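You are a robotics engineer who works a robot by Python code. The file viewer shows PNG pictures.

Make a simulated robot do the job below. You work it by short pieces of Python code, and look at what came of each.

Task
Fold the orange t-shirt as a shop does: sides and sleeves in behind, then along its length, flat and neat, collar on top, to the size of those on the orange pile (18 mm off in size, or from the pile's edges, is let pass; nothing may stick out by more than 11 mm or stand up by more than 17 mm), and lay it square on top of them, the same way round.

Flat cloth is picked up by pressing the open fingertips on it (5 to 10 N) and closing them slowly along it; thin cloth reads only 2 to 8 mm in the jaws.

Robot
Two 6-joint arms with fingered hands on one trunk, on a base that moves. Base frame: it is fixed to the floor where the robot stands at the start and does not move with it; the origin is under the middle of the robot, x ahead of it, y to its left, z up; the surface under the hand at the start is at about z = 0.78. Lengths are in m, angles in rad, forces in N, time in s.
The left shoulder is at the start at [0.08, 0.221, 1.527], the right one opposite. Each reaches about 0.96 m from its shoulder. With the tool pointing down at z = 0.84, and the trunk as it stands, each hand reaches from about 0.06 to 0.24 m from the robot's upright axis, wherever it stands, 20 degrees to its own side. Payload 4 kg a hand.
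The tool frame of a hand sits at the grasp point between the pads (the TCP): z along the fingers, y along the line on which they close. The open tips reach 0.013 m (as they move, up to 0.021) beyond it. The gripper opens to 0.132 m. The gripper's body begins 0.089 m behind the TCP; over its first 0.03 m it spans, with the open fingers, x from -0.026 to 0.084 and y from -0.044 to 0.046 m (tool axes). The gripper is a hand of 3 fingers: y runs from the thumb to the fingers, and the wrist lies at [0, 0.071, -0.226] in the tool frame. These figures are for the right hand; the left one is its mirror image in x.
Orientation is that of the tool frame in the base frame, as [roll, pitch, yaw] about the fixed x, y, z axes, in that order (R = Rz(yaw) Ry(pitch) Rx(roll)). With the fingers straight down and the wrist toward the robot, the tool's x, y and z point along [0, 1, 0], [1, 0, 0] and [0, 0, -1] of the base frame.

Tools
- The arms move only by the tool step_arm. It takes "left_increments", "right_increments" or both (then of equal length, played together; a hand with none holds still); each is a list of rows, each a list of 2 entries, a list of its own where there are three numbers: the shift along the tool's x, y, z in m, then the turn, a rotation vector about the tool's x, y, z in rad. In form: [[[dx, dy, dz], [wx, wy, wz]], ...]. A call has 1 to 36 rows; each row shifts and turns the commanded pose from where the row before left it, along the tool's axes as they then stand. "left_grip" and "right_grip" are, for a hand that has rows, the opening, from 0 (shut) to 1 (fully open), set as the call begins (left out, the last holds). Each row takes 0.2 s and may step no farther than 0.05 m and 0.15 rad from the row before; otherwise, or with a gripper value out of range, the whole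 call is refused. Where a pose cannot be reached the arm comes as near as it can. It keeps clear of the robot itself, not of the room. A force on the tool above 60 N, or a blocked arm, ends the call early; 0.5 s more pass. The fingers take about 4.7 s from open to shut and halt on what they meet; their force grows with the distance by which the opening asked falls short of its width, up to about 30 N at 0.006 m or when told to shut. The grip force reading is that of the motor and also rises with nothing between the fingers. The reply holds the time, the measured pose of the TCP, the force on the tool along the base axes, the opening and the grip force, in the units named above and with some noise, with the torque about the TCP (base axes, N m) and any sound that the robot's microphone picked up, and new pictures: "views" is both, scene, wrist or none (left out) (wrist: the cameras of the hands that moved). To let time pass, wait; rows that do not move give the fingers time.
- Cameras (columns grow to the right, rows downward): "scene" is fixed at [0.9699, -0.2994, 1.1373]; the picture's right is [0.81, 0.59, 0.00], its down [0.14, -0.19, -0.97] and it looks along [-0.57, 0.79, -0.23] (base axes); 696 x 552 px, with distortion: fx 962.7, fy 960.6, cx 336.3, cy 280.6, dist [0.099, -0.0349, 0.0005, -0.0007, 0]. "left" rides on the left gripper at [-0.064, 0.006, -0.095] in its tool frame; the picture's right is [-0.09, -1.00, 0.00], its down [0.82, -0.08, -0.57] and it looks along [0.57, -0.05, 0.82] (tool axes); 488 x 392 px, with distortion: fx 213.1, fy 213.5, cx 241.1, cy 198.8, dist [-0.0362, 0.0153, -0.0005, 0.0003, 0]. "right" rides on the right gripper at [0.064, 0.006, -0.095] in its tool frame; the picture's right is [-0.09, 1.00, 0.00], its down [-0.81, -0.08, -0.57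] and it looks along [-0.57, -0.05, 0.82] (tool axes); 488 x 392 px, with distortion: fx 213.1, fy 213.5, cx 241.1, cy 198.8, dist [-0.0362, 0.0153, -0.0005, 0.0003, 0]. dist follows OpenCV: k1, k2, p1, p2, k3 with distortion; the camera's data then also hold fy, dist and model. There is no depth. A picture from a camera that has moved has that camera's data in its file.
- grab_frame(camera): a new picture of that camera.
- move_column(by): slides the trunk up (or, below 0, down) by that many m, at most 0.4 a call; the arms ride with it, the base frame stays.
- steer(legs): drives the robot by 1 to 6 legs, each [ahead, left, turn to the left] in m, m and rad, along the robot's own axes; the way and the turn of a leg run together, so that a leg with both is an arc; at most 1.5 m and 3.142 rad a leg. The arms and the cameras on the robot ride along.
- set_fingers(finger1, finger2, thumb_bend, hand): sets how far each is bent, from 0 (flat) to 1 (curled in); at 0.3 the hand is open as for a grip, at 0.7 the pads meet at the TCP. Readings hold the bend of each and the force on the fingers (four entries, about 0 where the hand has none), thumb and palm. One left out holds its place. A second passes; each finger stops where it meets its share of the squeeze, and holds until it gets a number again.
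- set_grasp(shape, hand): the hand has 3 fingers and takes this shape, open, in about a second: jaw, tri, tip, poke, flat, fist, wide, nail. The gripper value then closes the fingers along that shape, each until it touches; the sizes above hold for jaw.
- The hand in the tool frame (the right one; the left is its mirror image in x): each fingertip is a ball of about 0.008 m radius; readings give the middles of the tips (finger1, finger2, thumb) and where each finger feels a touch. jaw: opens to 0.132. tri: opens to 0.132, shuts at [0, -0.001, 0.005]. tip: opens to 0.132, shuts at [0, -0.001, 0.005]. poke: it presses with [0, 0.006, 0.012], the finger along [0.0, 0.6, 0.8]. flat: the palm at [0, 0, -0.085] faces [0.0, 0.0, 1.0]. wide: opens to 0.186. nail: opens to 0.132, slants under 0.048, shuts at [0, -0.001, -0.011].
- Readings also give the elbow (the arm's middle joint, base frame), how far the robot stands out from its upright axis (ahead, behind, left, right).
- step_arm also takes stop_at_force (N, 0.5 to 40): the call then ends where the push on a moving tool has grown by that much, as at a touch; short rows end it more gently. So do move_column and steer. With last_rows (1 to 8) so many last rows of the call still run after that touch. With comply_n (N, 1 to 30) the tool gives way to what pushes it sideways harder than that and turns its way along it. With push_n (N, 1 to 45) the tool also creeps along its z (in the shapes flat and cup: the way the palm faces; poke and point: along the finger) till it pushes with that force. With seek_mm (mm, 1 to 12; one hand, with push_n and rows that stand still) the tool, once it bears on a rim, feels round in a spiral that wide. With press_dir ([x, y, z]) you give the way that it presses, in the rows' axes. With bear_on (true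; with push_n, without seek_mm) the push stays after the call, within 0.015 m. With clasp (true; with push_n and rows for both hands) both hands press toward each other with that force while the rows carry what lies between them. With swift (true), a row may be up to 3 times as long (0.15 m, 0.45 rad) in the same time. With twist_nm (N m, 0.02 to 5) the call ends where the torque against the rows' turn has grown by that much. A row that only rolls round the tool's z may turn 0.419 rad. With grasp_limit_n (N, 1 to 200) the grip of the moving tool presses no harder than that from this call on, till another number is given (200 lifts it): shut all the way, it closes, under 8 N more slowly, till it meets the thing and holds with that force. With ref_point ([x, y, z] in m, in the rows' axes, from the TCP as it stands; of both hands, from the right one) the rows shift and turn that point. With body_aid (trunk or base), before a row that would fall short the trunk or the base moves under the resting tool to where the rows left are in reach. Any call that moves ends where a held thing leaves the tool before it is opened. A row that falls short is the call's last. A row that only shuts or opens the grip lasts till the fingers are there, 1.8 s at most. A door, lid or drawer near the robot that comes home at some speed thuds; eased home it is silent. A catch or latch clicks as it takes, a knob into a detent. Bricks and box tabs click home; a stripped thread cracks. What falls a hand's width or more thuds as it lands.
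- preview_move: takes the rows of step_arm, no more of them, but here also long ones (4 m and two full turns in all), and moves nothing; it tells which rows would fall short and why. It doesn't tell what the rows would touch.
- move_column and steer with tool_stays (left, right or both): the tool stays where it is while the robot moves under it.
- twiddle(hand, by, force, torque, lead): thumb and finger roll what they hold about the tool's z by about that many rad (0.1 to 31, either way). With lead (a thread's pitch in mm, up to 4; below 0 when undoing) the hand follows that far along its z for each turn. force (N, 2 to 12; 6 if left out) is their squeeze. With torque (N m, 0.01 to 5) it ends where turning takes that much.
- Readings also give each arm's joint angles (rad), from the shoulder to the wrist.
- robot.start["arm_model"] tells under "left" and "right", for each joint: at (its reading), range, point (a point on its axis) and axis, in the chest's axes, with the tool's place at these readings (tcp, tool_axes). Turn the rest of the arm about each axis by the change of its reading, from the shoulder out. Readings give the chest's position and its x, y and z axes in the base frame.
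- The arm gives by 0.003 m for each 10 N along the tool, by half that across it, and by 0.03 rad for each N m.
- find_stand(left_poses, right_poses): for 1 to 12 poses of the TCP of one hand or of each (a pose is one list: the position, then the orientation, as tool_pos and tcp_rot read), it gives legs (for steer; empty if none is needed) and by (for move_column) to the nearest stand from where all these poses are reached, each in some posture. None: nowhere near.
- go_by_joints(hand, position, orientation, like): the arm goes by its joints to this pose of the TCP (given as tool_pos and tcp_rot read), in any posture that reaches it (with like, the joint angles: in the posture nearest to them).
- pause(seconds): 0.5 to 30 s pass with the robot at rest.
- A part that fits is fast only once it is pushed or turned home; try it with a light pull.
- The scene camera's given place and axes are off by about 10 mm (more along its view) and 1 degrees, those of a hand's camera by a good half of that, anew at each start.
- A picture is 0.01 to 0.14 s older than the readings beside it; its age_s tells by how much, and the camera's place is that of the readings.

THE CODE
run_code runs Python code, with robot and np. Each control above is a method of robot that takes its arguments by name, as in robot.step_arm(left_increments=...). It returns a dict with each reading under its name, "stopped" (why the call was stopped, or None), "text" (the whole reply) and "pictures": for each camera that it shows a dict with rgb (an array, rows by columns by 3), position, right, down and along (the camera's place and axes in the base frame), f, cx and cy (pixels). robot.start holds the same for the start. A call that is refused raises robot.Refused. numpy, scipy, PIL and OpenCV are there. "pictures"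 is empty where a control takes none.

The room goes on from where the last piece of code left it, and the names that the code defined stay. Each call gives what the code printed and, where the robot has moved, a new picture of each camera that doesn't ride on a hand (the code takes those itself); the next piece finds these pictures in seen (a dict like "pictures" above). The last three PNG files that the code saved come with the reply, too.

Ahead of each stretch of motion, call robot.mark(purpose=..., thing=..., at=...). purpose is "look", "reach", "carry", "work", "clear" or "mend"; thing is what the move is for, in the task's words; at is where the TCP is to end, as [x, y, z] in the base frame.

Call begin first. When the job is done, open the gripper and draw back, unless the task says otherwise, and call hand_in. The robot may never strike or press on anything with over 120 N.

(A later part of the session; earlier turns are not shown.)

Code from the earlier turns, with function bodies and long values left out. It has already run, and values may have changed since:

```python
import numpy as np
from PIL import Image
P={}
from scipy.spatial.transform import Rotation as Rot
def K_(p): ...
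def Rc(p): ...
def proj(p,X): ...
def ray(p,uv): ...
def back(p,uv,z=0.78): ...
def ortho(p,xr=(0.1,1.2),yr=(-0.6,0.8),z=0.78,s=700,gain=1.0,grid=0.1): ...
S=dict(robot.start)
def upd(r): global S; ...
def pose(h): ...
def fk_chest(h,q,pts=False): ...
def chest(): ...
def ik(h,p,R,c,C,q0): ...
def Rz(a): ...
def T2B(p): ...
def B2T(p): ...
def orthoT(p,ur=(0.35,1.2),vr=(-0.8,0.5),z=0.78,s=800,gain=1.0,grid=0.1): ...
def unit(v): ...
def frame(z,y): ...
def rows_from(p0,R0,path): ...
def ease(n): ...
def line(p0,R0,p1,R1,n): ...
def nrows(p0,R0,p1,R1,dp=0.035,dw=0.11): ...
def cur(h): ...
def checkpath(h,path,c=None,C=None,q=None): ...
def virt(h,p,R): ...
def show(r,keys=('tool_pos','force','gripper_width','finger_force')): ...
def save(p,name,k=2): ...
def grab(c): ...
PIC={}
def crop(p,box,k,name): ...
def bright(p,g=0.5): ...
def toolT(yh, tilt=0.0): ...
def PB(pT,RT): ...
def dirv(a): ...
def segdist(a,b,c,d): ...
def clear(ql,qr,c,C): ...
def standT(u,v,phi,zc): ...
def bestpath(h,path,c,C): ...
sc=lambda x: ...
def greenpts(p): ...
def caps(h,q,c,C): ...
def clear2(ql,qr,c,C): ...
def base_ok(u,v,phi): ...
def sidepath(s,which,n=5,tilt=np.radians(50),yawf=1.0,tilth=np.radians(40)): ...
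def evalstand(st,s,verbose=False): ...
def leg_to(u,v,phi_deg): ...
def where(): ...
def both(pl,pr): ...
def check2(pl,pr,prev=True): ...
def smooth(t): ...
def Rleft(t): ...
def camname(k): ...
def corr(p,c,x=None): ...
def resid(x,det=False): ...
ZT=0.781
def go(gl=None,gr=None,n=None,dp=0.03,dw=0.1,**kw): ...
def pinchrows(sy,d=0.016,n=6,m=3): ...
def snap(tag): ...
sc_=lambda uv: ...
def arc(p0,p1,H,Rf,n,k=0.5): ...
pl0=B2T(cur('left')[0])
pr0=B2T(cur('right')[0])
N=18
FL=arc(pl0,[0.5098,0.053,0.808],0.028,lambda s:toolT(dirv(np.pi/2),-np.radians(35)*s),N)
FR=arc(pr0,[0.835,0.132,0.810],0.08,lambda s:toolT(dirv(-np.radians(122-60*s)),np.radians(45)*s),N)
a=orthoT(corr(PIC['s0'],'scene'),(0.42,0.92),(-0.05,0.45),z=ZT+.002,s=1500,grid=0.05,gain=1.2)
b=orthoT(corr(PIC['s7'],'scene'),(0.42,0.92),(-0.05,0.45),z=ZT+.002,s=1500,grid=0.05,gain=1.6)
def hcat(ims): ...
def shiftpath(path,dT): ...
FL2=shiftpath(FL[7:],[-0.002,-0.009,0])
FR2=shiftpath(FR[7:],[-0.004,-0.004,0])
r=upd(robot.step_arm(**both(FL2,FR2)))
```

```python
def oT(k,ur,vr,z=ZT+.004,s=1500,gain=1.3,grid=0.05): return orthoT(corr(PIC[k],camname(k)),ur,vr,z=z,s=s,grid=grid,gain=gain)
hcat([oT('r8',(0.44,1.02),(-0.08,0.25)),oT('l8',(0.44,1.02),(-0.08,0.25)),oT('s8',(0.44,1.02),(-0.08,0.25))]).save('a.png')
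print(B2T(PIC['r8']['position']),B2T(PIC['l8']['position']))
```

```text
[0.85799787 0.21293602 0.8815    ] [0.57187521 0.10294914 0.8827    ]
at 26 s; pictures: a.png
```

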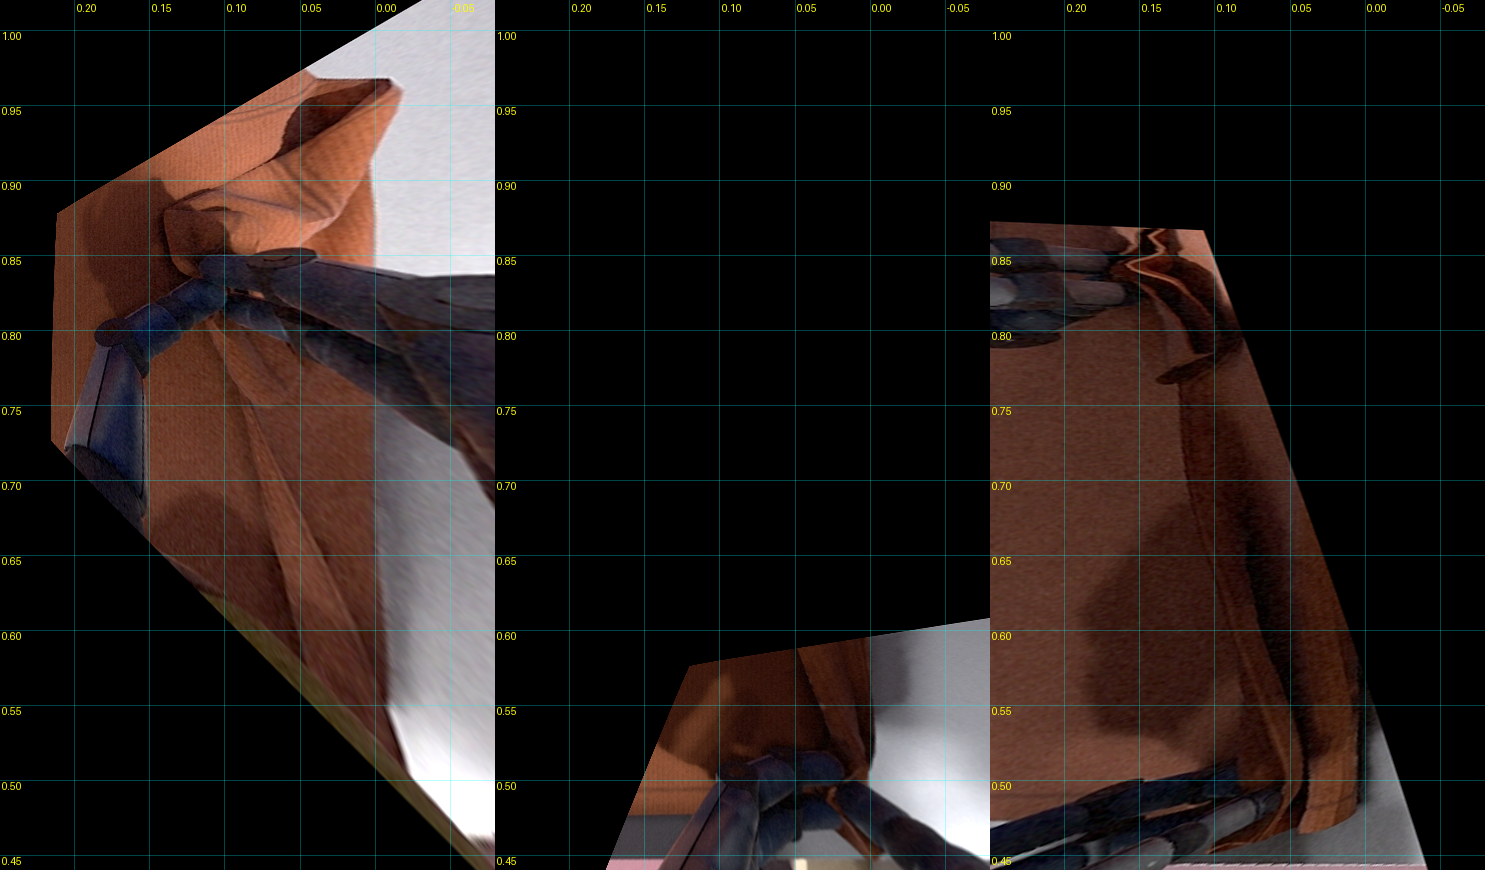

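```python
def relT(h,dT,R=None):
    p,R0=cur(h); return (p+T2B(dT),R0 if R is None else R)
robot.mark(purpose='clear',thing='right side of the orange t-shirt',at=relT('right',[0,0.01,0.003])[0].tolist())
r=go(relT('left',[0,0.008,0.002]),relT('right',[-0.003,0.008,0.003]),n=4,left_grip=0.026/0.132,right_grip=0.026/0.132)
snap('9'); PIC['s9']=grab('scene'); crop(bright(PIC['s9'],0.8),(140,350,696,552),3,'c.png')
```

```text
t 27.5 stopped None
  left T [0.5075, 0.0512, 0.8092] {'force': [-0.6, 0.0, 1.6], 'gripper_width': 0.0267, 'finger_force': 0.2}
  right T [0.8288, 0.1353, 0.8118] {'force': [0.1, 0.0, -0.5], 'gripper_width': 0.0264, 'finger_force': 0.2}
at 28 s; pictures: scene, a.png, b.png, c.png
```

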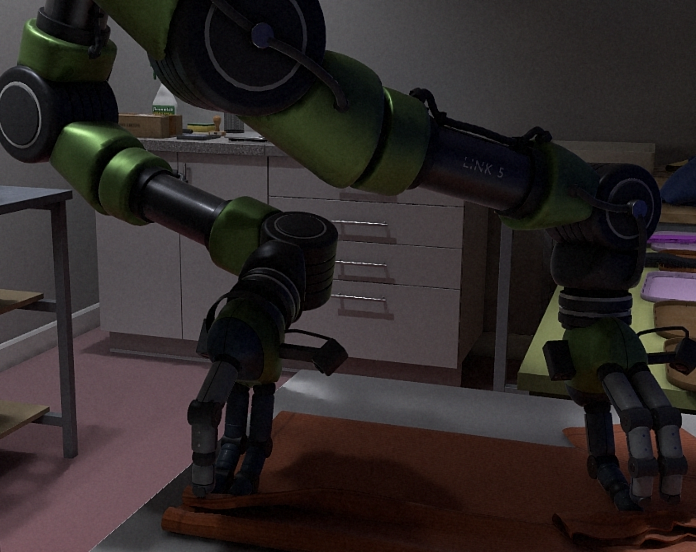

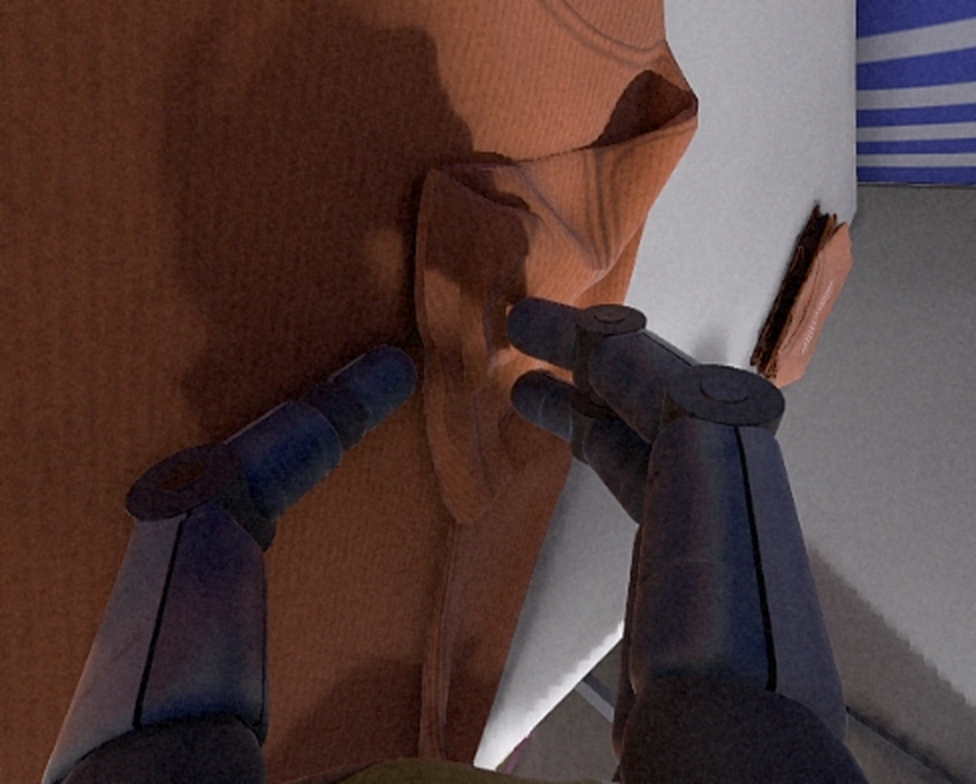

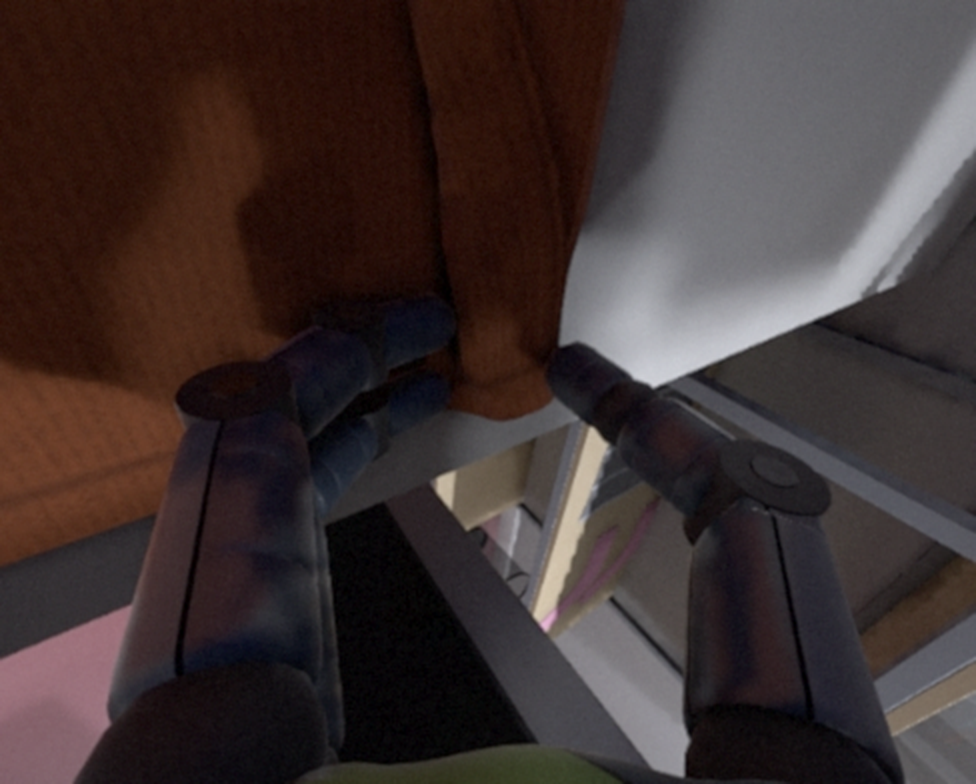

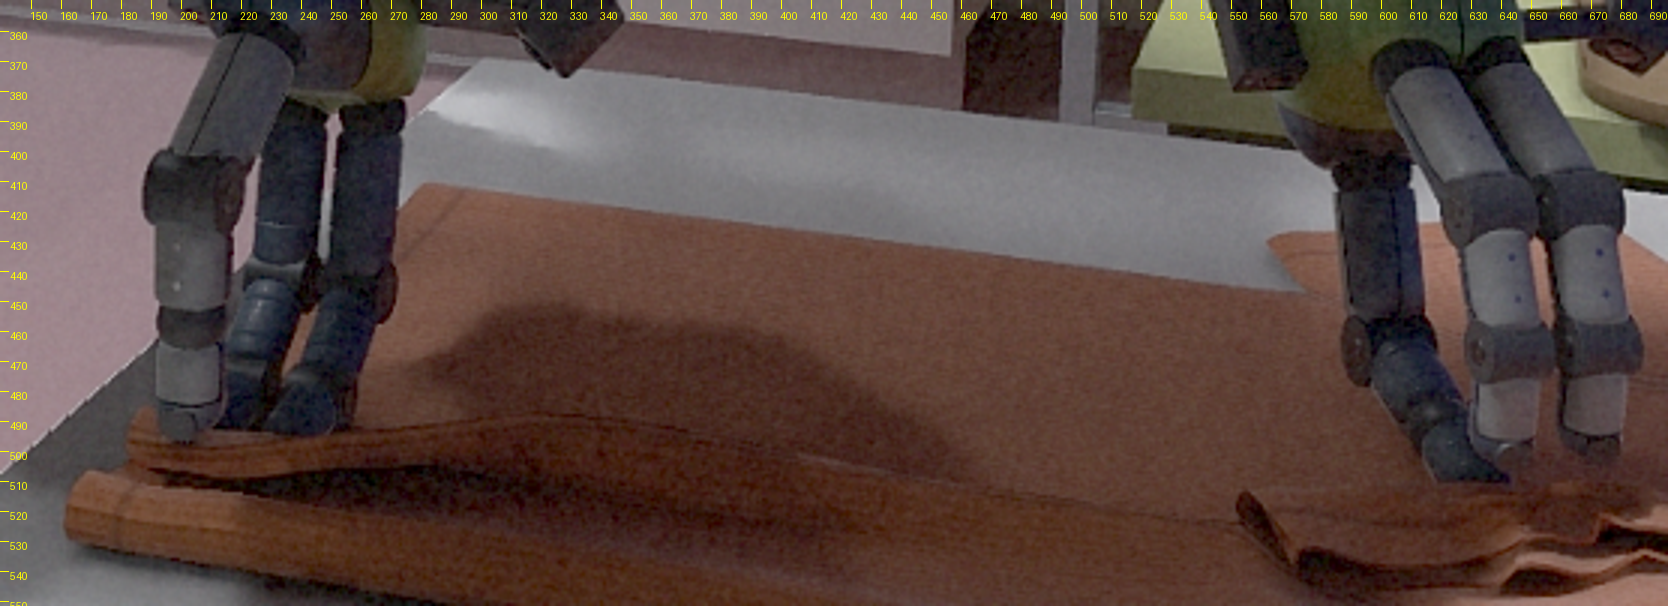

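```python
crop(bright(PIC['r9'],0.75),(190,10,370,290),4,'a.png')
hcat([oT('r9',(0.68,1.0),(-0.03,0.2),z=0.795,s=3000,gain=1.5),oT('l9',(0.44,0.62),(-0.03,0.15),z=0.8,s=3000,gain=2)]).save('b.png')
crop(bright(PIC['s9'],0.7),(520,460,696,552),7,'c.png')
```

```text
at 28 s; pictures: a.png, b.png, c.png
```

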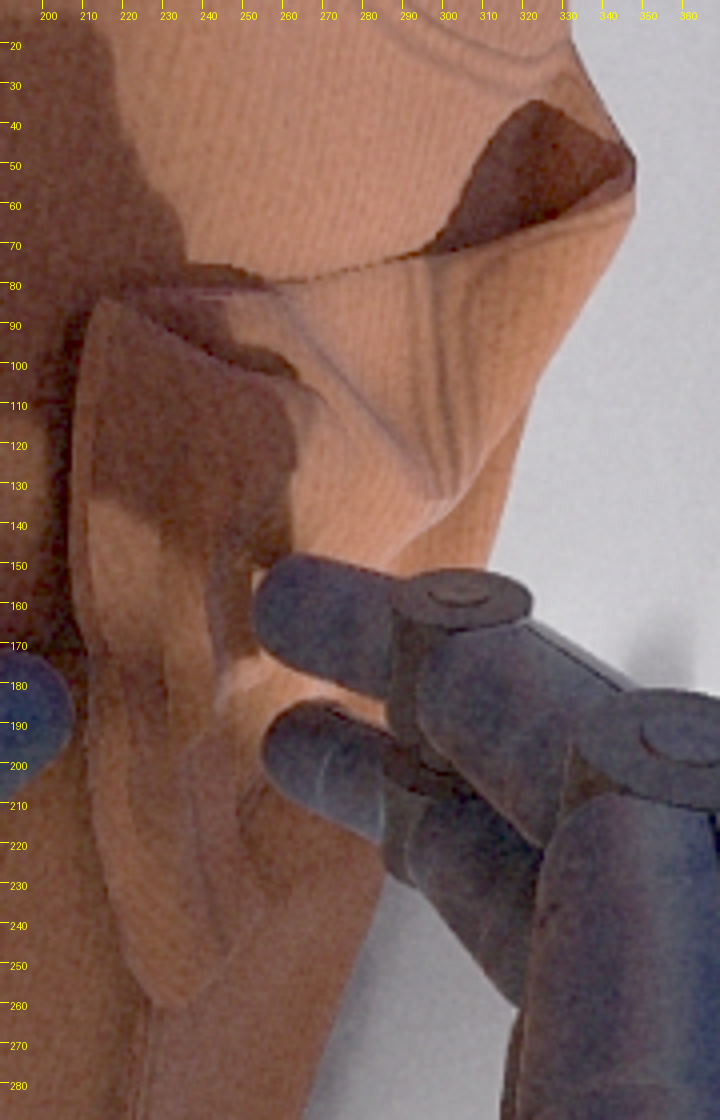

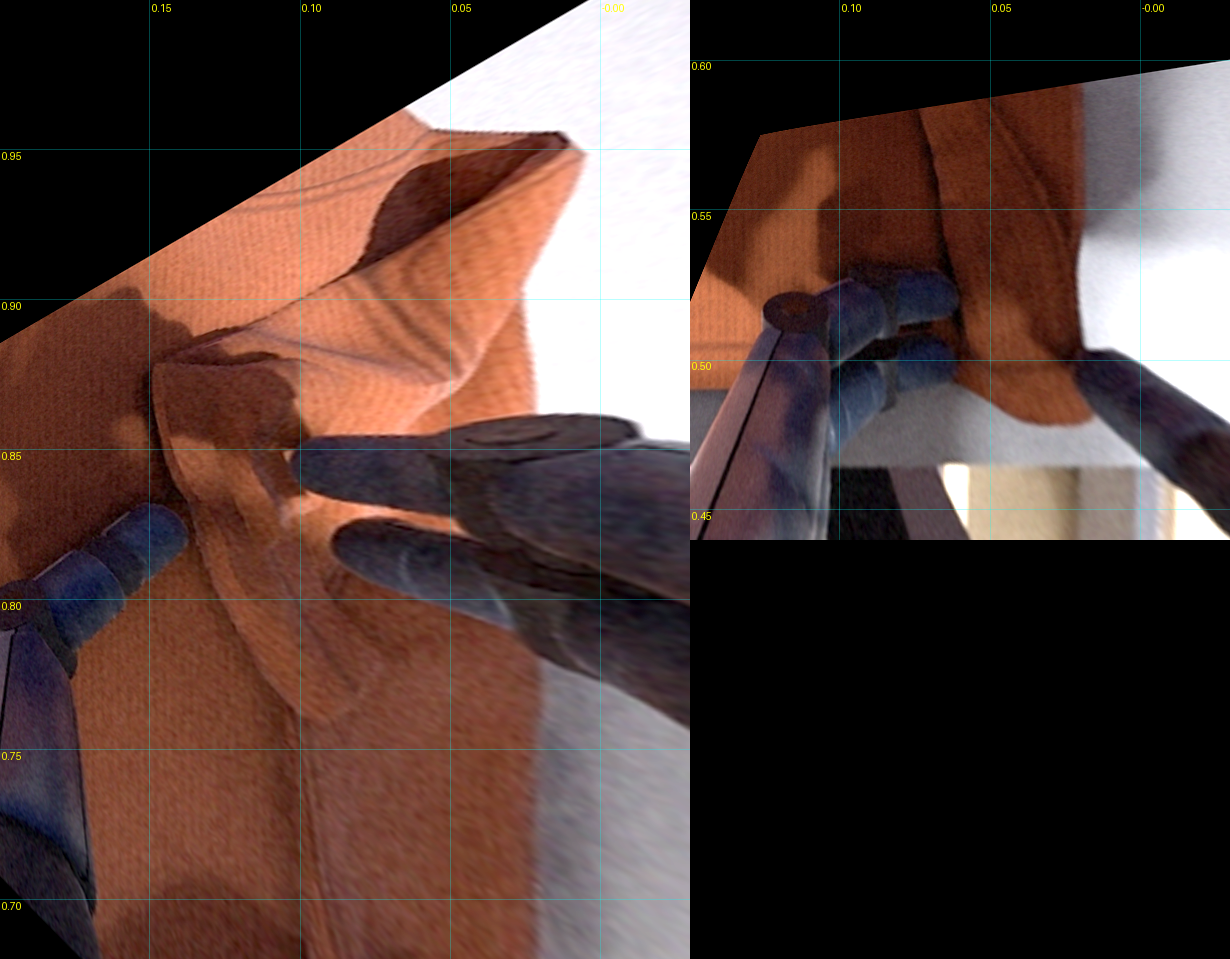

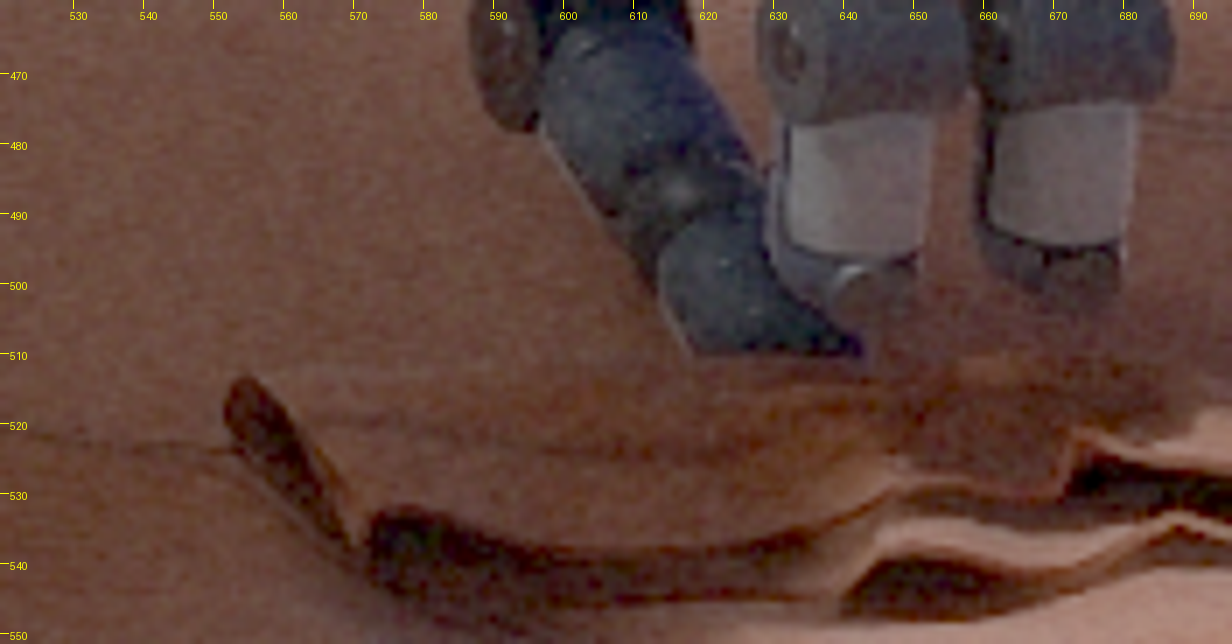

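```python
def tipsT(h):
    p,R=cur(h); return np.array([B2T(p+R@np.array(t)) for t in S[h+'_fingertips']])
print(tipsT('left').round(4),tipsT('right').round(4))
def tip_pose(tipT,RT,op,which):
    # TCP pose so that the fingers' (which=+1) or thumb's (-1) ball centre is at tipT
    off=np.array([0,which*(op/2+0.0083),0.005 if which>0 else 0.004])
    return PB(np.array(tipT)-RT@off,RT)
OPR,OPL=0.10,0.07
RR=toolT(dirv(-np.radians(80)),0.0); RL=toolT(dirv(np.pi/2),np.radians(-3))
r1=tip_pose([0.855,0.040,0.828],toolT(dirv(-np.radians(74)),np.radians(12)),OPR,1); r2=tip_pose([0.855,0.040,0.803],RR,OPR,1)
l1=tip_pose([0.497,-0.004,0.822],toolT(dirv(np.pi/2),np.radians(-12)),OPL,-1); l2=tip_pose([0.497,-0.004,0.804],RL,OPL,-1)
def via(h,poses,ns,start=None):
    out=[]; a=start or cur(h)
    for b,n in zip(poses,ns):
        w=Rot.from_matrix(a[1].T@b[1]).as_rotvec()
        out+=[(a[0]+(b[0]-a[0])*t,a[1]@Rot.from_rotvec(w*t).as_matrix()) for t in np.arange(1,n+1)/n]; a=b
    return out
def rais(path,n,dz): return [(p+[0,0,dz*np.sin(np.pi*min(1,(i+1)/n))],R) for i,(p,R) in enumerate(path)]
pl=rais(via('left',[l1,l2],[8,4]),8,0.008); pr=rais(via('right',[r1,r2],[8,4]),8,0.02)
r3=tip_pose([0.832,0.20,0.7995],RR,OPR,1); l3=tip_pose([0.497,0.10,0.800],RL,OPL,-1)
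check2(pl+via('left',[l3],[8],l2),pr+via('right',[r3],[8],r2))
for (p,R) in pr: print(B2T(p+R@[0,-OPR/2-.008,.004]).round(3),B2T(p+R@[0,OPR/2+.008,.004]).round(3))
```

```text
[[0.52   0.0653 0.7938]
 [0.4954 0.0658 0.793 ]
 [0.5067 0.0307 0.8182]] [[0.8478 0.1246 0.8227]
 [0.8276 0.1136 0.8229]
 [0.8229 0.1464 0.793 ]]
err 0.0 0.0 margin 0.5 0.32 clear [0.13 0.13 0.13 0.13 0.13 0.13 0.13 0.13 0.13 0.13 0.13 0.13 0.13 0.14 0.14 0.14 0.15 0.15 0.16 0.17]
end q [-0.35 -0.57  2.07  0.73 -1.28  1.78] [-0.61  0.82  0.35  0.77 -0.99  1.64]
every row is in reach
left fingertips at the last pose, as now bent (base frame): [[0.424, 0.326, 0.796], [0.402, 0.318, 0.796], [0.428, 0.282, 0.799]]
right fingertips at the last pose, as now bent (base frame): [[0.707, 0.506, 0.8], [0.686, 0.494, 0.8], [0.675, 0.538, 0.801]]
[0.812 0.167 0.78 ] [0.851 0.089 0.856]
[0.813 0.166 0.79 ] [0.852 0.081 0.86 ]
[0.814 0.163 0.799] [0.853 0.074 0.862]
[0.816 0.161 0.805] [0.853 0.066 0.86 ]
[0.818 0.159 0.808] [0.854 0.06  0.856]
[0.819 0.156 0.809] [0.854 0.053 0.849]
[0.821 0.153 0.807] [0.855 0.047 0.84 ]
[0.824 0.15  0.805] [0.855 0.04  0.829]
[0.826 0.151 0.805] [0.855 0.04  0.823]
[0.829 0.152 0.804] [0.855 0.04  0.816]
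[0.832 0.154 0.804] [0.855 0.04  0.81 ]
[0.835 0.155 0.804] [0.855 0.04  0.804]
at 28 s; pictures: scene
```

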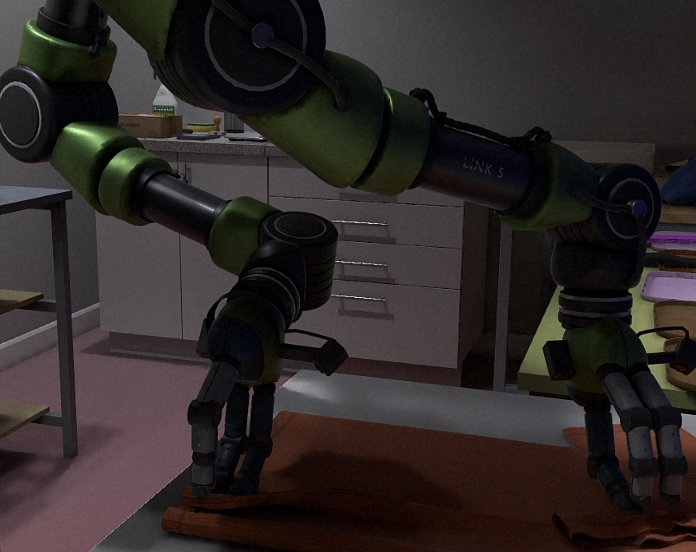

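```python
bump=lambda path,n,d:[(p+T2B(d)*np.sin(np.pi*min(1,(i+1)/n)),R) for i,(p,R) in enumerate(path)]
pl=bump(pl,7,[0,0.015,0.004]); pr=bump(pr,7,[0,0.02,0.004])
robot.mark(purpose='mend',thing='curled-back cuff and hem corner of the orange t-shirt',at=r2[0].tolist())
r=upd(robot.step_arm(**both(pl[:3],pr[:3]))); show(r)
r=upd(robot.step_arm(**both(pl[3:8],pr[3:8]),left_grip=OPL/0.132,right_grip=OPR/0.132)); show(r)
snap('10'); PIC['s10']=grab('scene'); crop(bright(PIC['s10'],0.8),(140,350,696,552),3,'c.png')
print(tipsT('left').round(4),tipsT('right').round(4))
```

```text
t 28.6 stopped None
  left T [0.5036, 0.0617, 0.8239] {'force': [-0.8, 0.4, 1.4], 'gripper_width': 0.0267, 'finger_force': 0.1}
  right T [0.832, 0.1401, 0.8379] {'force': [-0.2, 0.8, -0.5], 'gripper_width': 0.0264, 'finger_force': 0.1}
t 30.1 stopped None
  left T [0.4973, 0.0383, 0.8162] {'force': [-0.3, 0.3, 0.7], 'gripper_width': 0.0699, 'finger_force': 0.1}
  right T [0.8392, 0.0955, 0.8207] {'force': [0.1, 1.2, 0.1], 'gripper_width': 0.1017, 'finger_force': 0.0}
[[ 0.5091  0.0792  0.8043]
 [ 0.485   0.0794  0.802 ]
 [ 0.4971 -0.0055  0.8214]] [[0.866  0.0436 0.8286]
 [0.8436 0.0376 0.826 ]
 [0.8237 0.1491 0.8046]]
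at 30 s; pictures: scene, a.png, b.png, c.png
```

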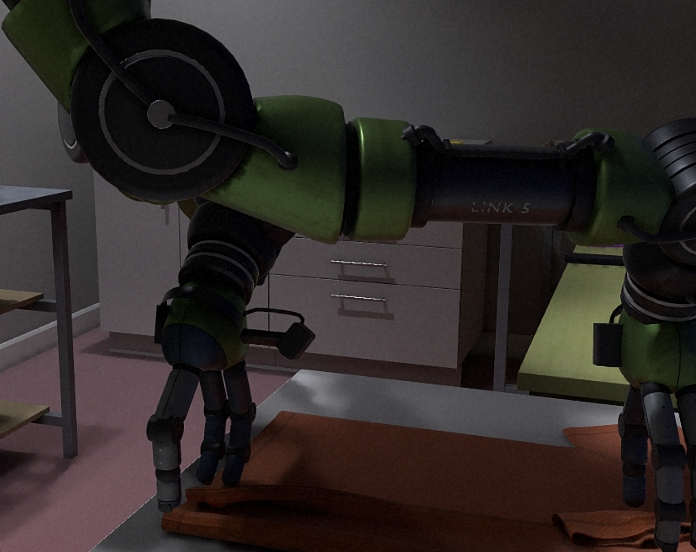

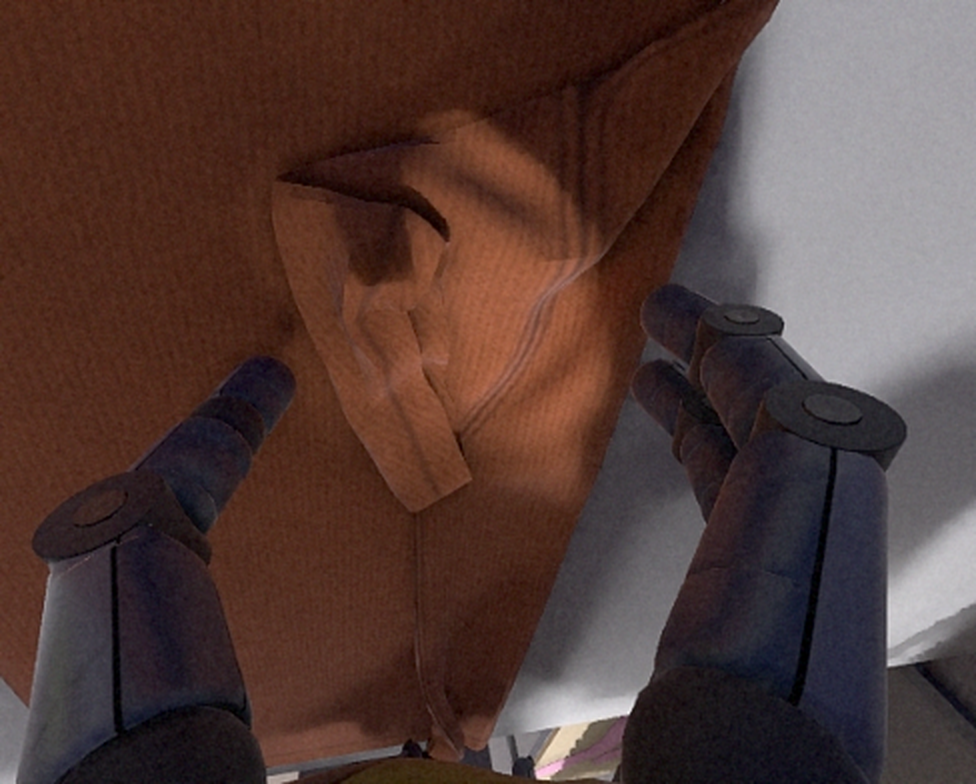

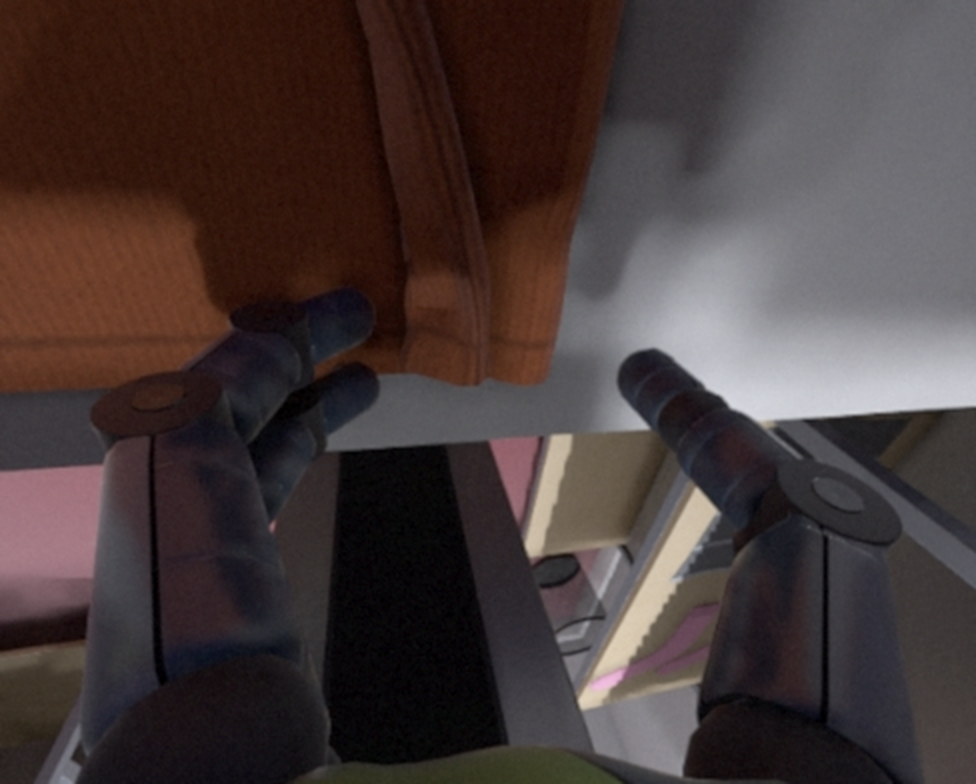

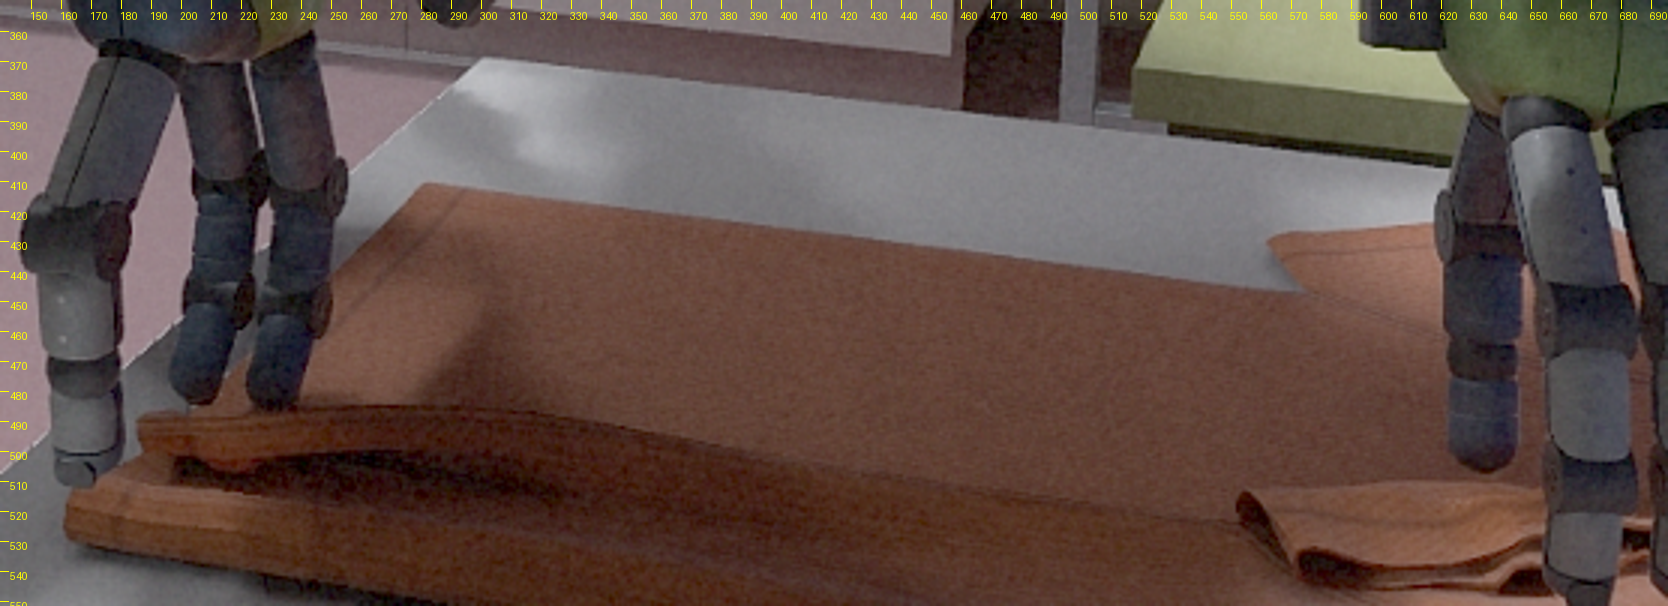

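```python
hcat([oT('r10',(0.68,1.0),(-0.03,0.2),z=0.797,s=3000,gain=1.8),oT('l10',(0.44,0.62),(-0.03,0.15),z=0.797,s=3000,gain=2)]).save('a.png')
def tri(obs):
    A_=np.zeros((3,3)); b=np.zeros(3); L=[]
    for k,uv in obs:
        p=corr(PIC[k],camname(k)); d=ray(p,[uv])[0]; M=np.eye(3)-np.outer(d,d); A_+=M; b+=M@p['position']; L.append((M,p['position']))
    X=np.linalg.solve(A_,b); return B2T(X).round(4),[round(float(np.linalg.norm(M@(X-o))),4) for M,o in L]
h2=lambda u,v:(u/2-.25,v/2-.25)
print('tip',tri([('r9',(268,108)),('r10',h2(447,240))]))
print('crest top',tri([('r9',(215,85)),('r10',h2(278,180))]))
print('crest bottom',tri([('r9',(231,261)),('r10',h2(412,512)),('s10',(554,514))]))
print('cuff corner',tri([('r10',h2(470,480)),('s10',(572,538))]))
print('seam bump',tri([('r9',(298,133)),('r10',h2(585,262))]))
print('hem edge',tri([('l10',h2(480,384)),('s10',(186,492))]))
```

```text
tip (array([0.8747, 0.1043, 0.7996]), [0.0048, 0.0048])
crest top (array([0.8783, 0.1466, 0.7934]), [0.0003, 0.0003])
crest bottom (array([0.7642, 0.1022, 0.7997]), [0.0009, 0.0011, 0.0001])
cuff corner (array([0.7783, 0.0789, 0.7953]), [0.0019, 0.0019])
seam bump (array([0.871 , 0.0595, 0.7984]), [0.0018, 0.0018])
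hem edge (array([0.4829, 0.0392, 0.8013]), [0.0008, 0.0008])
at 30 s; pictures: a.png
```

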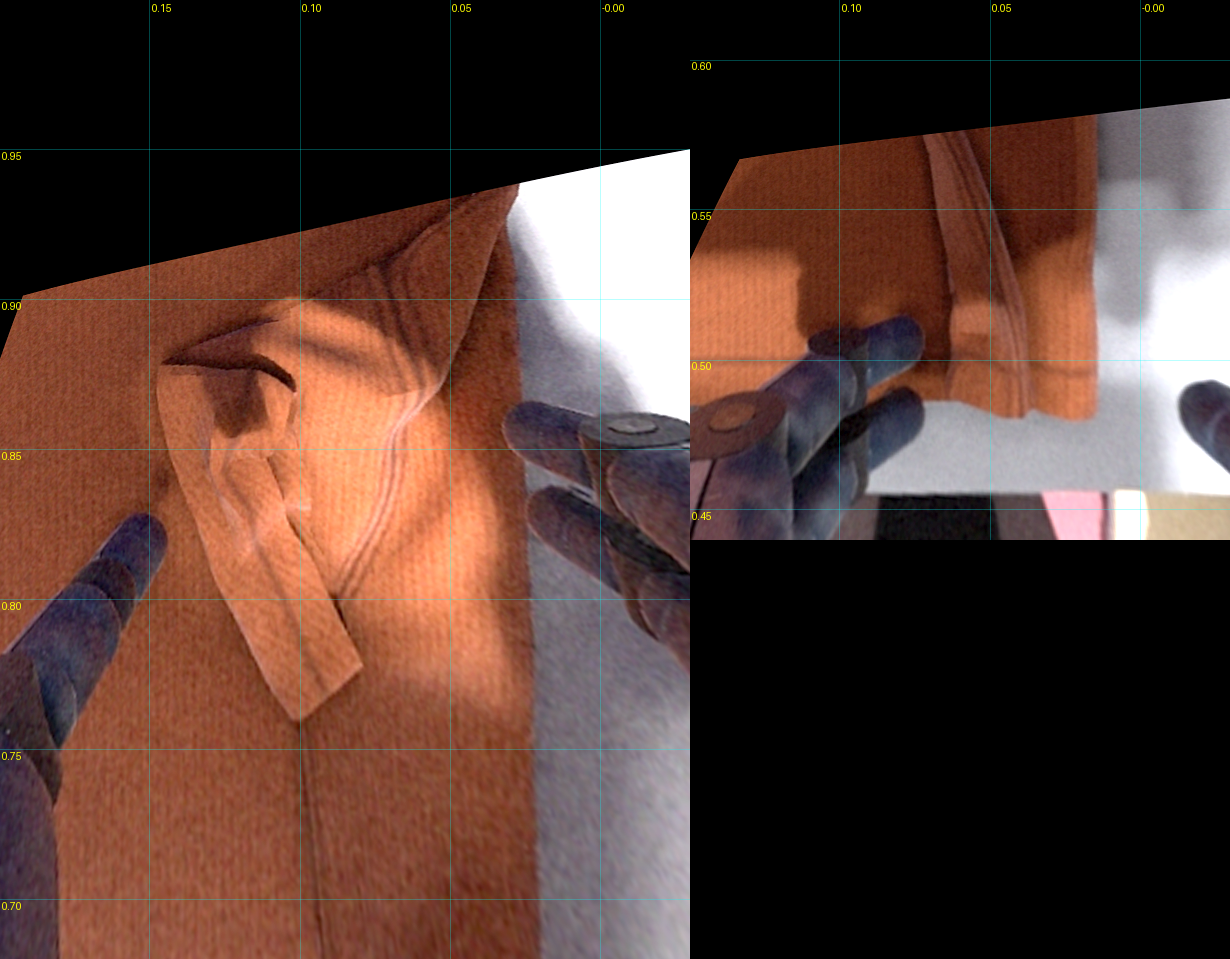

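```python
RR=toolT(dirv(-np.radians(76)),np.radians(-1)); RL=toolT(dirv(np.pi/2),np.radians(2))
r2=tip_pose([0.852,0.068,0.812],RR,OPR,1); r3=tip_pose([0.848,0.086,0.7975],RR,OPR,1); r4=tip_pose([0.828,0.195,0.7955],RR,OPR,1)
l2=tip_pose([0.497,0.012,0.810],RL,OPL,-1); l3=tip_pose([0.497,0.028,0.802],RL,OPL,-1); l4=tip_pose([0.497,0.10,0.7975],RL,OPL,-1)
pl=via('left',[l2,l3,l4],[3,2,10]); pr=via('right',[r2,r3,r4],[3,2,10])
check2(pl,pr)
robot.mark(purpose='work',thing='brush the cuff and hem corner of the orange t-shirt flat',at=r4[0].tolist())
r=upd(robot.step_arm(**both(pl,pr))); show(r)
snap('11'); PIC['s11']=grab('scene'); crop(bright(PIC['s11'],0.8),(140,350,696,552),3,'c.png')
print(tipsT('left').round(4),tipsT('right').round(4))
```

```text
err 0.0 0.0 margin 0.48 0.42 clear [0.12 0.12 0.11 0.12 0.13 0.13 0.13 0.13 0.13 0.14 0.14 0.14 0.14 0.15 0.15]
end q [-0.46 -0.56  2.08  0.62 -1.26  1.91] [-0.6   0.77  0.45  0.77 -1.07  1.6 ]
every row is in reach
left fingertips at the last pose, as now bent (base frame): [[0.416, 0.348, 0.8], [0.394, 0.34, 0.8], [0.434, 0.262, 0.798]]
right fingertips at the last pose, as now bent (base frame): [[0.723, 0.471, 0.796], [0.703, 0.458, 0.795], [0.648, 0.561, 0.799]]
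t 33.5 stopped None
  left T [0.4969, 0.1437, 0.8035] {'force': [-0.4, -0.2, 0.7], 'gripper_width': 0.0699, 'finger_force': 0.0}
  right T [0.8138, 0.2523, 0.8018] {'force': [0.2, -0.1, 0.1], 'gripper_width': 0.1021, 'finger_force': 0.2}
[[0.5087 0.1863 0.8016]
 [0.4846 0.187  0.7995]
 [0.4966 0.0999 0.7982]] [[0.8393 0.1992 0.7959]
 [0.8152 0.1934 0.7954]
 [0.7996 0.3085 0.7986]]
at 34 s; pictures: scene, a.png, b.png, c.png
```

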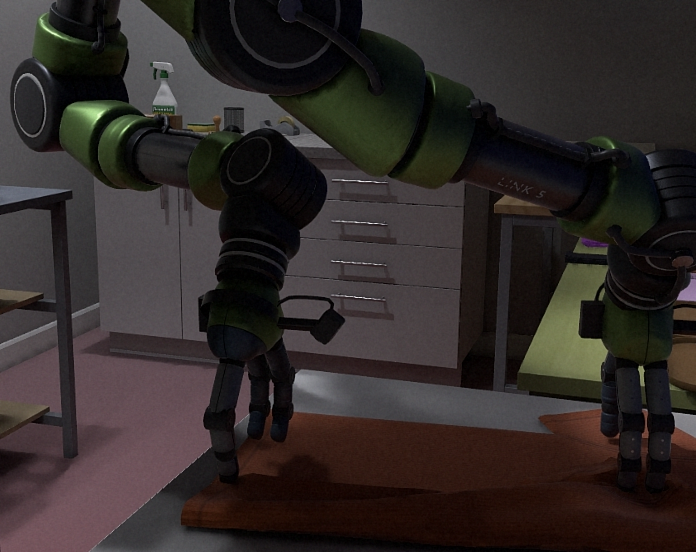

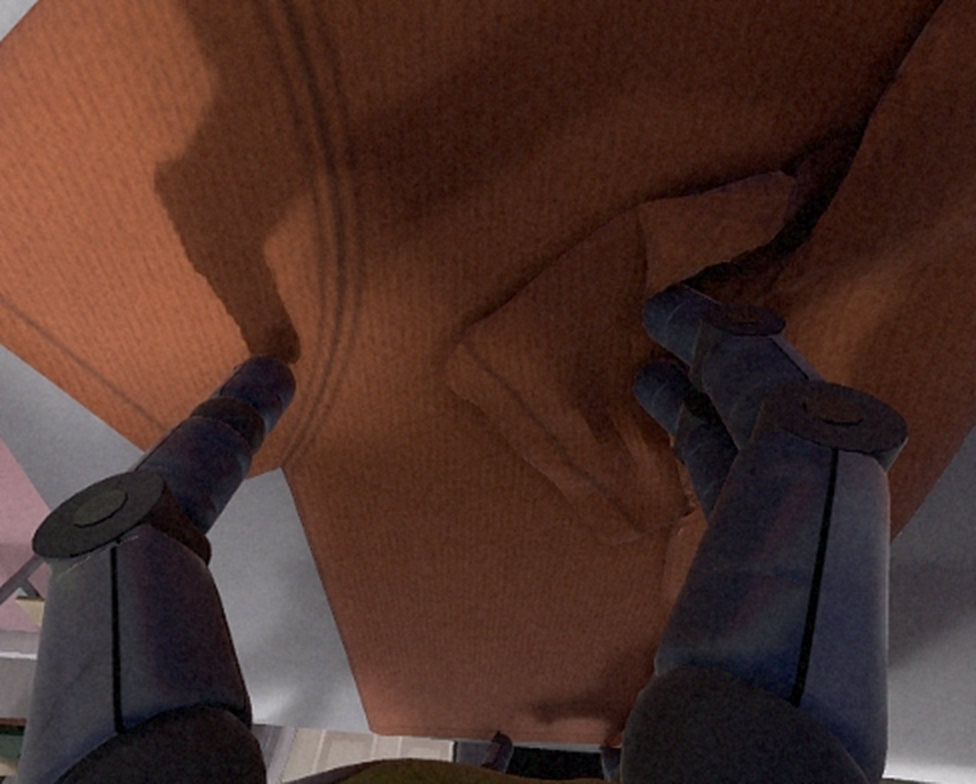

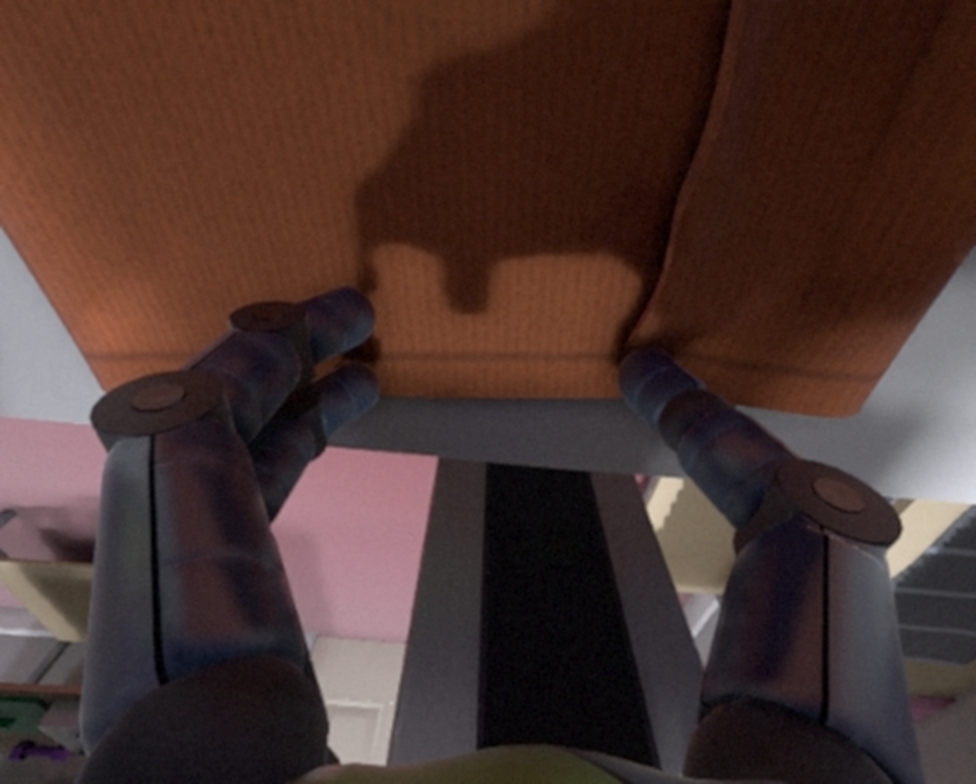

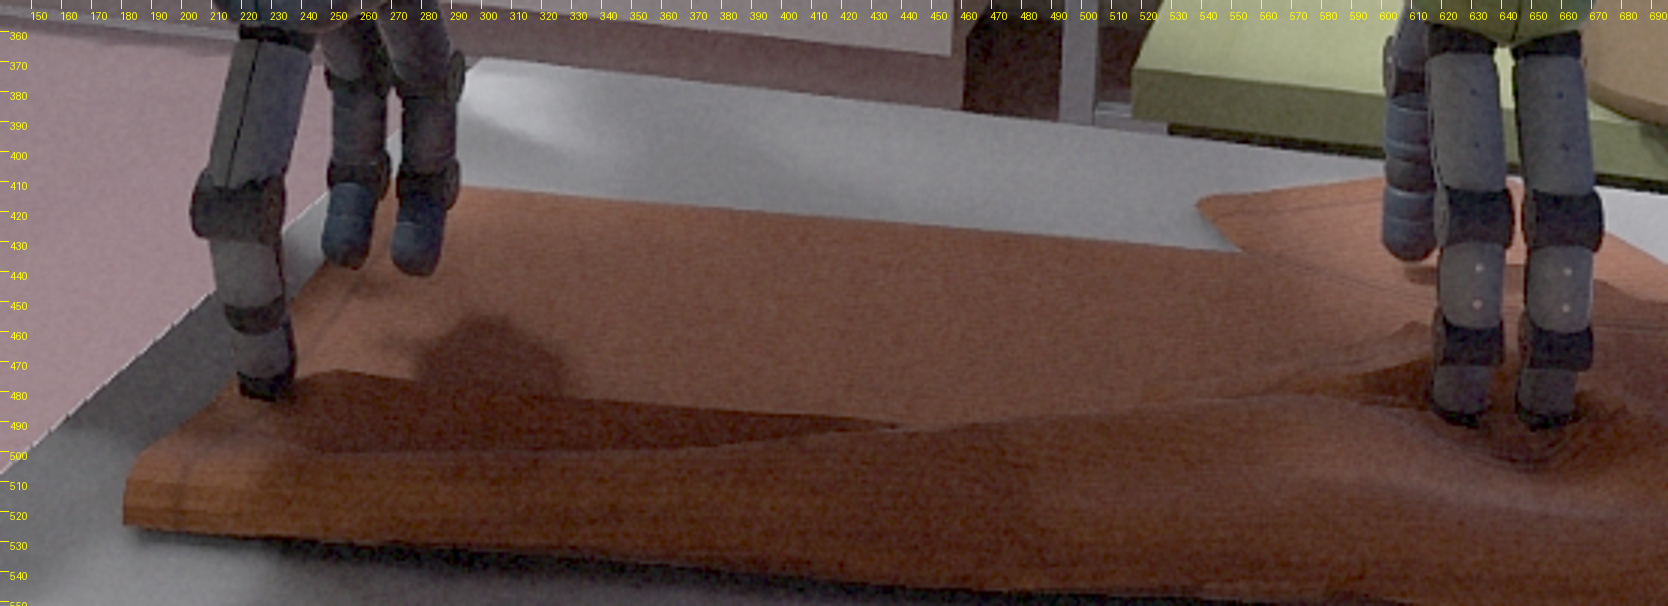

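```python
def pitchT(RT,a): return Rot.from_euler('y',-a).as_matrix()@RT   # fingers lean forward (+u) by a
gl=PB([0.53,0.18,0.93],pitchT(toolT(dirv(np.pi/2)),np.radians(25)))
gr=PB([0.81,0.14,0.94],pitchT(toolT(dirv(-np.radians(88))),np.radians(22)))
pl=via('left',[relT('left',[0,0,0.025]),gl],[2,6]); pr=via('right',[relT('right',[0,0,0.025]),gr],[2,6])
check2(pl,pr)
robot.mark(purpose='clear',thing='right side of the orange t-shirt',at=gr[0].tolist())
r=upd(robot.step_arm(**both(pl,pr))); show(r)
snap('12'); PIC['s12']=grab('scene')
hcat([oT(k,(0.42,1.05),(-0.05,0.47),z=0.787,s=1100,gain=1.4) for k in('r12','l12','s12')]).save('c.png')
```

```text
err 0.0 0.0 margin 0.08 0.53 clear [0.14 0.14 0.13 0.12 0.12 0.13 0.13 0.14]
end q [-0.33 -0.81  2.48  0.59 -1.12  1.63] [-0.53  0.21  1.72  0.45 -1.3   1.95]
every row is in reach
left fingertips at the last pose, as now bent (base frame): [[0.436, 0.393, 0.931], [0.416, 0.385, 0.921], [0.455, 0.307, 0.926]]
right fingertips at the last pose, as now bent (base frame): [[0.748, 0.355, 0.94], [0.728, 0.347, 0.93], [0.695, 0.459, 0.935]]
t 35.8 stopped None
  left T [0.5304, 0.1794, 0.9299] {'force': [0.3, -0.8, 0.6], 'gripper_width': 0.0699, 'finger_force': 0.1}
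  right T [0.8091, 0.1388, 0.9402] {'force': [-0.5, 0.8, -0.2], 'gripper_width': 0.1019, 'finger_force': 0.0}
at 36 s; pictures: scene, a.png, b.png, c.png
```

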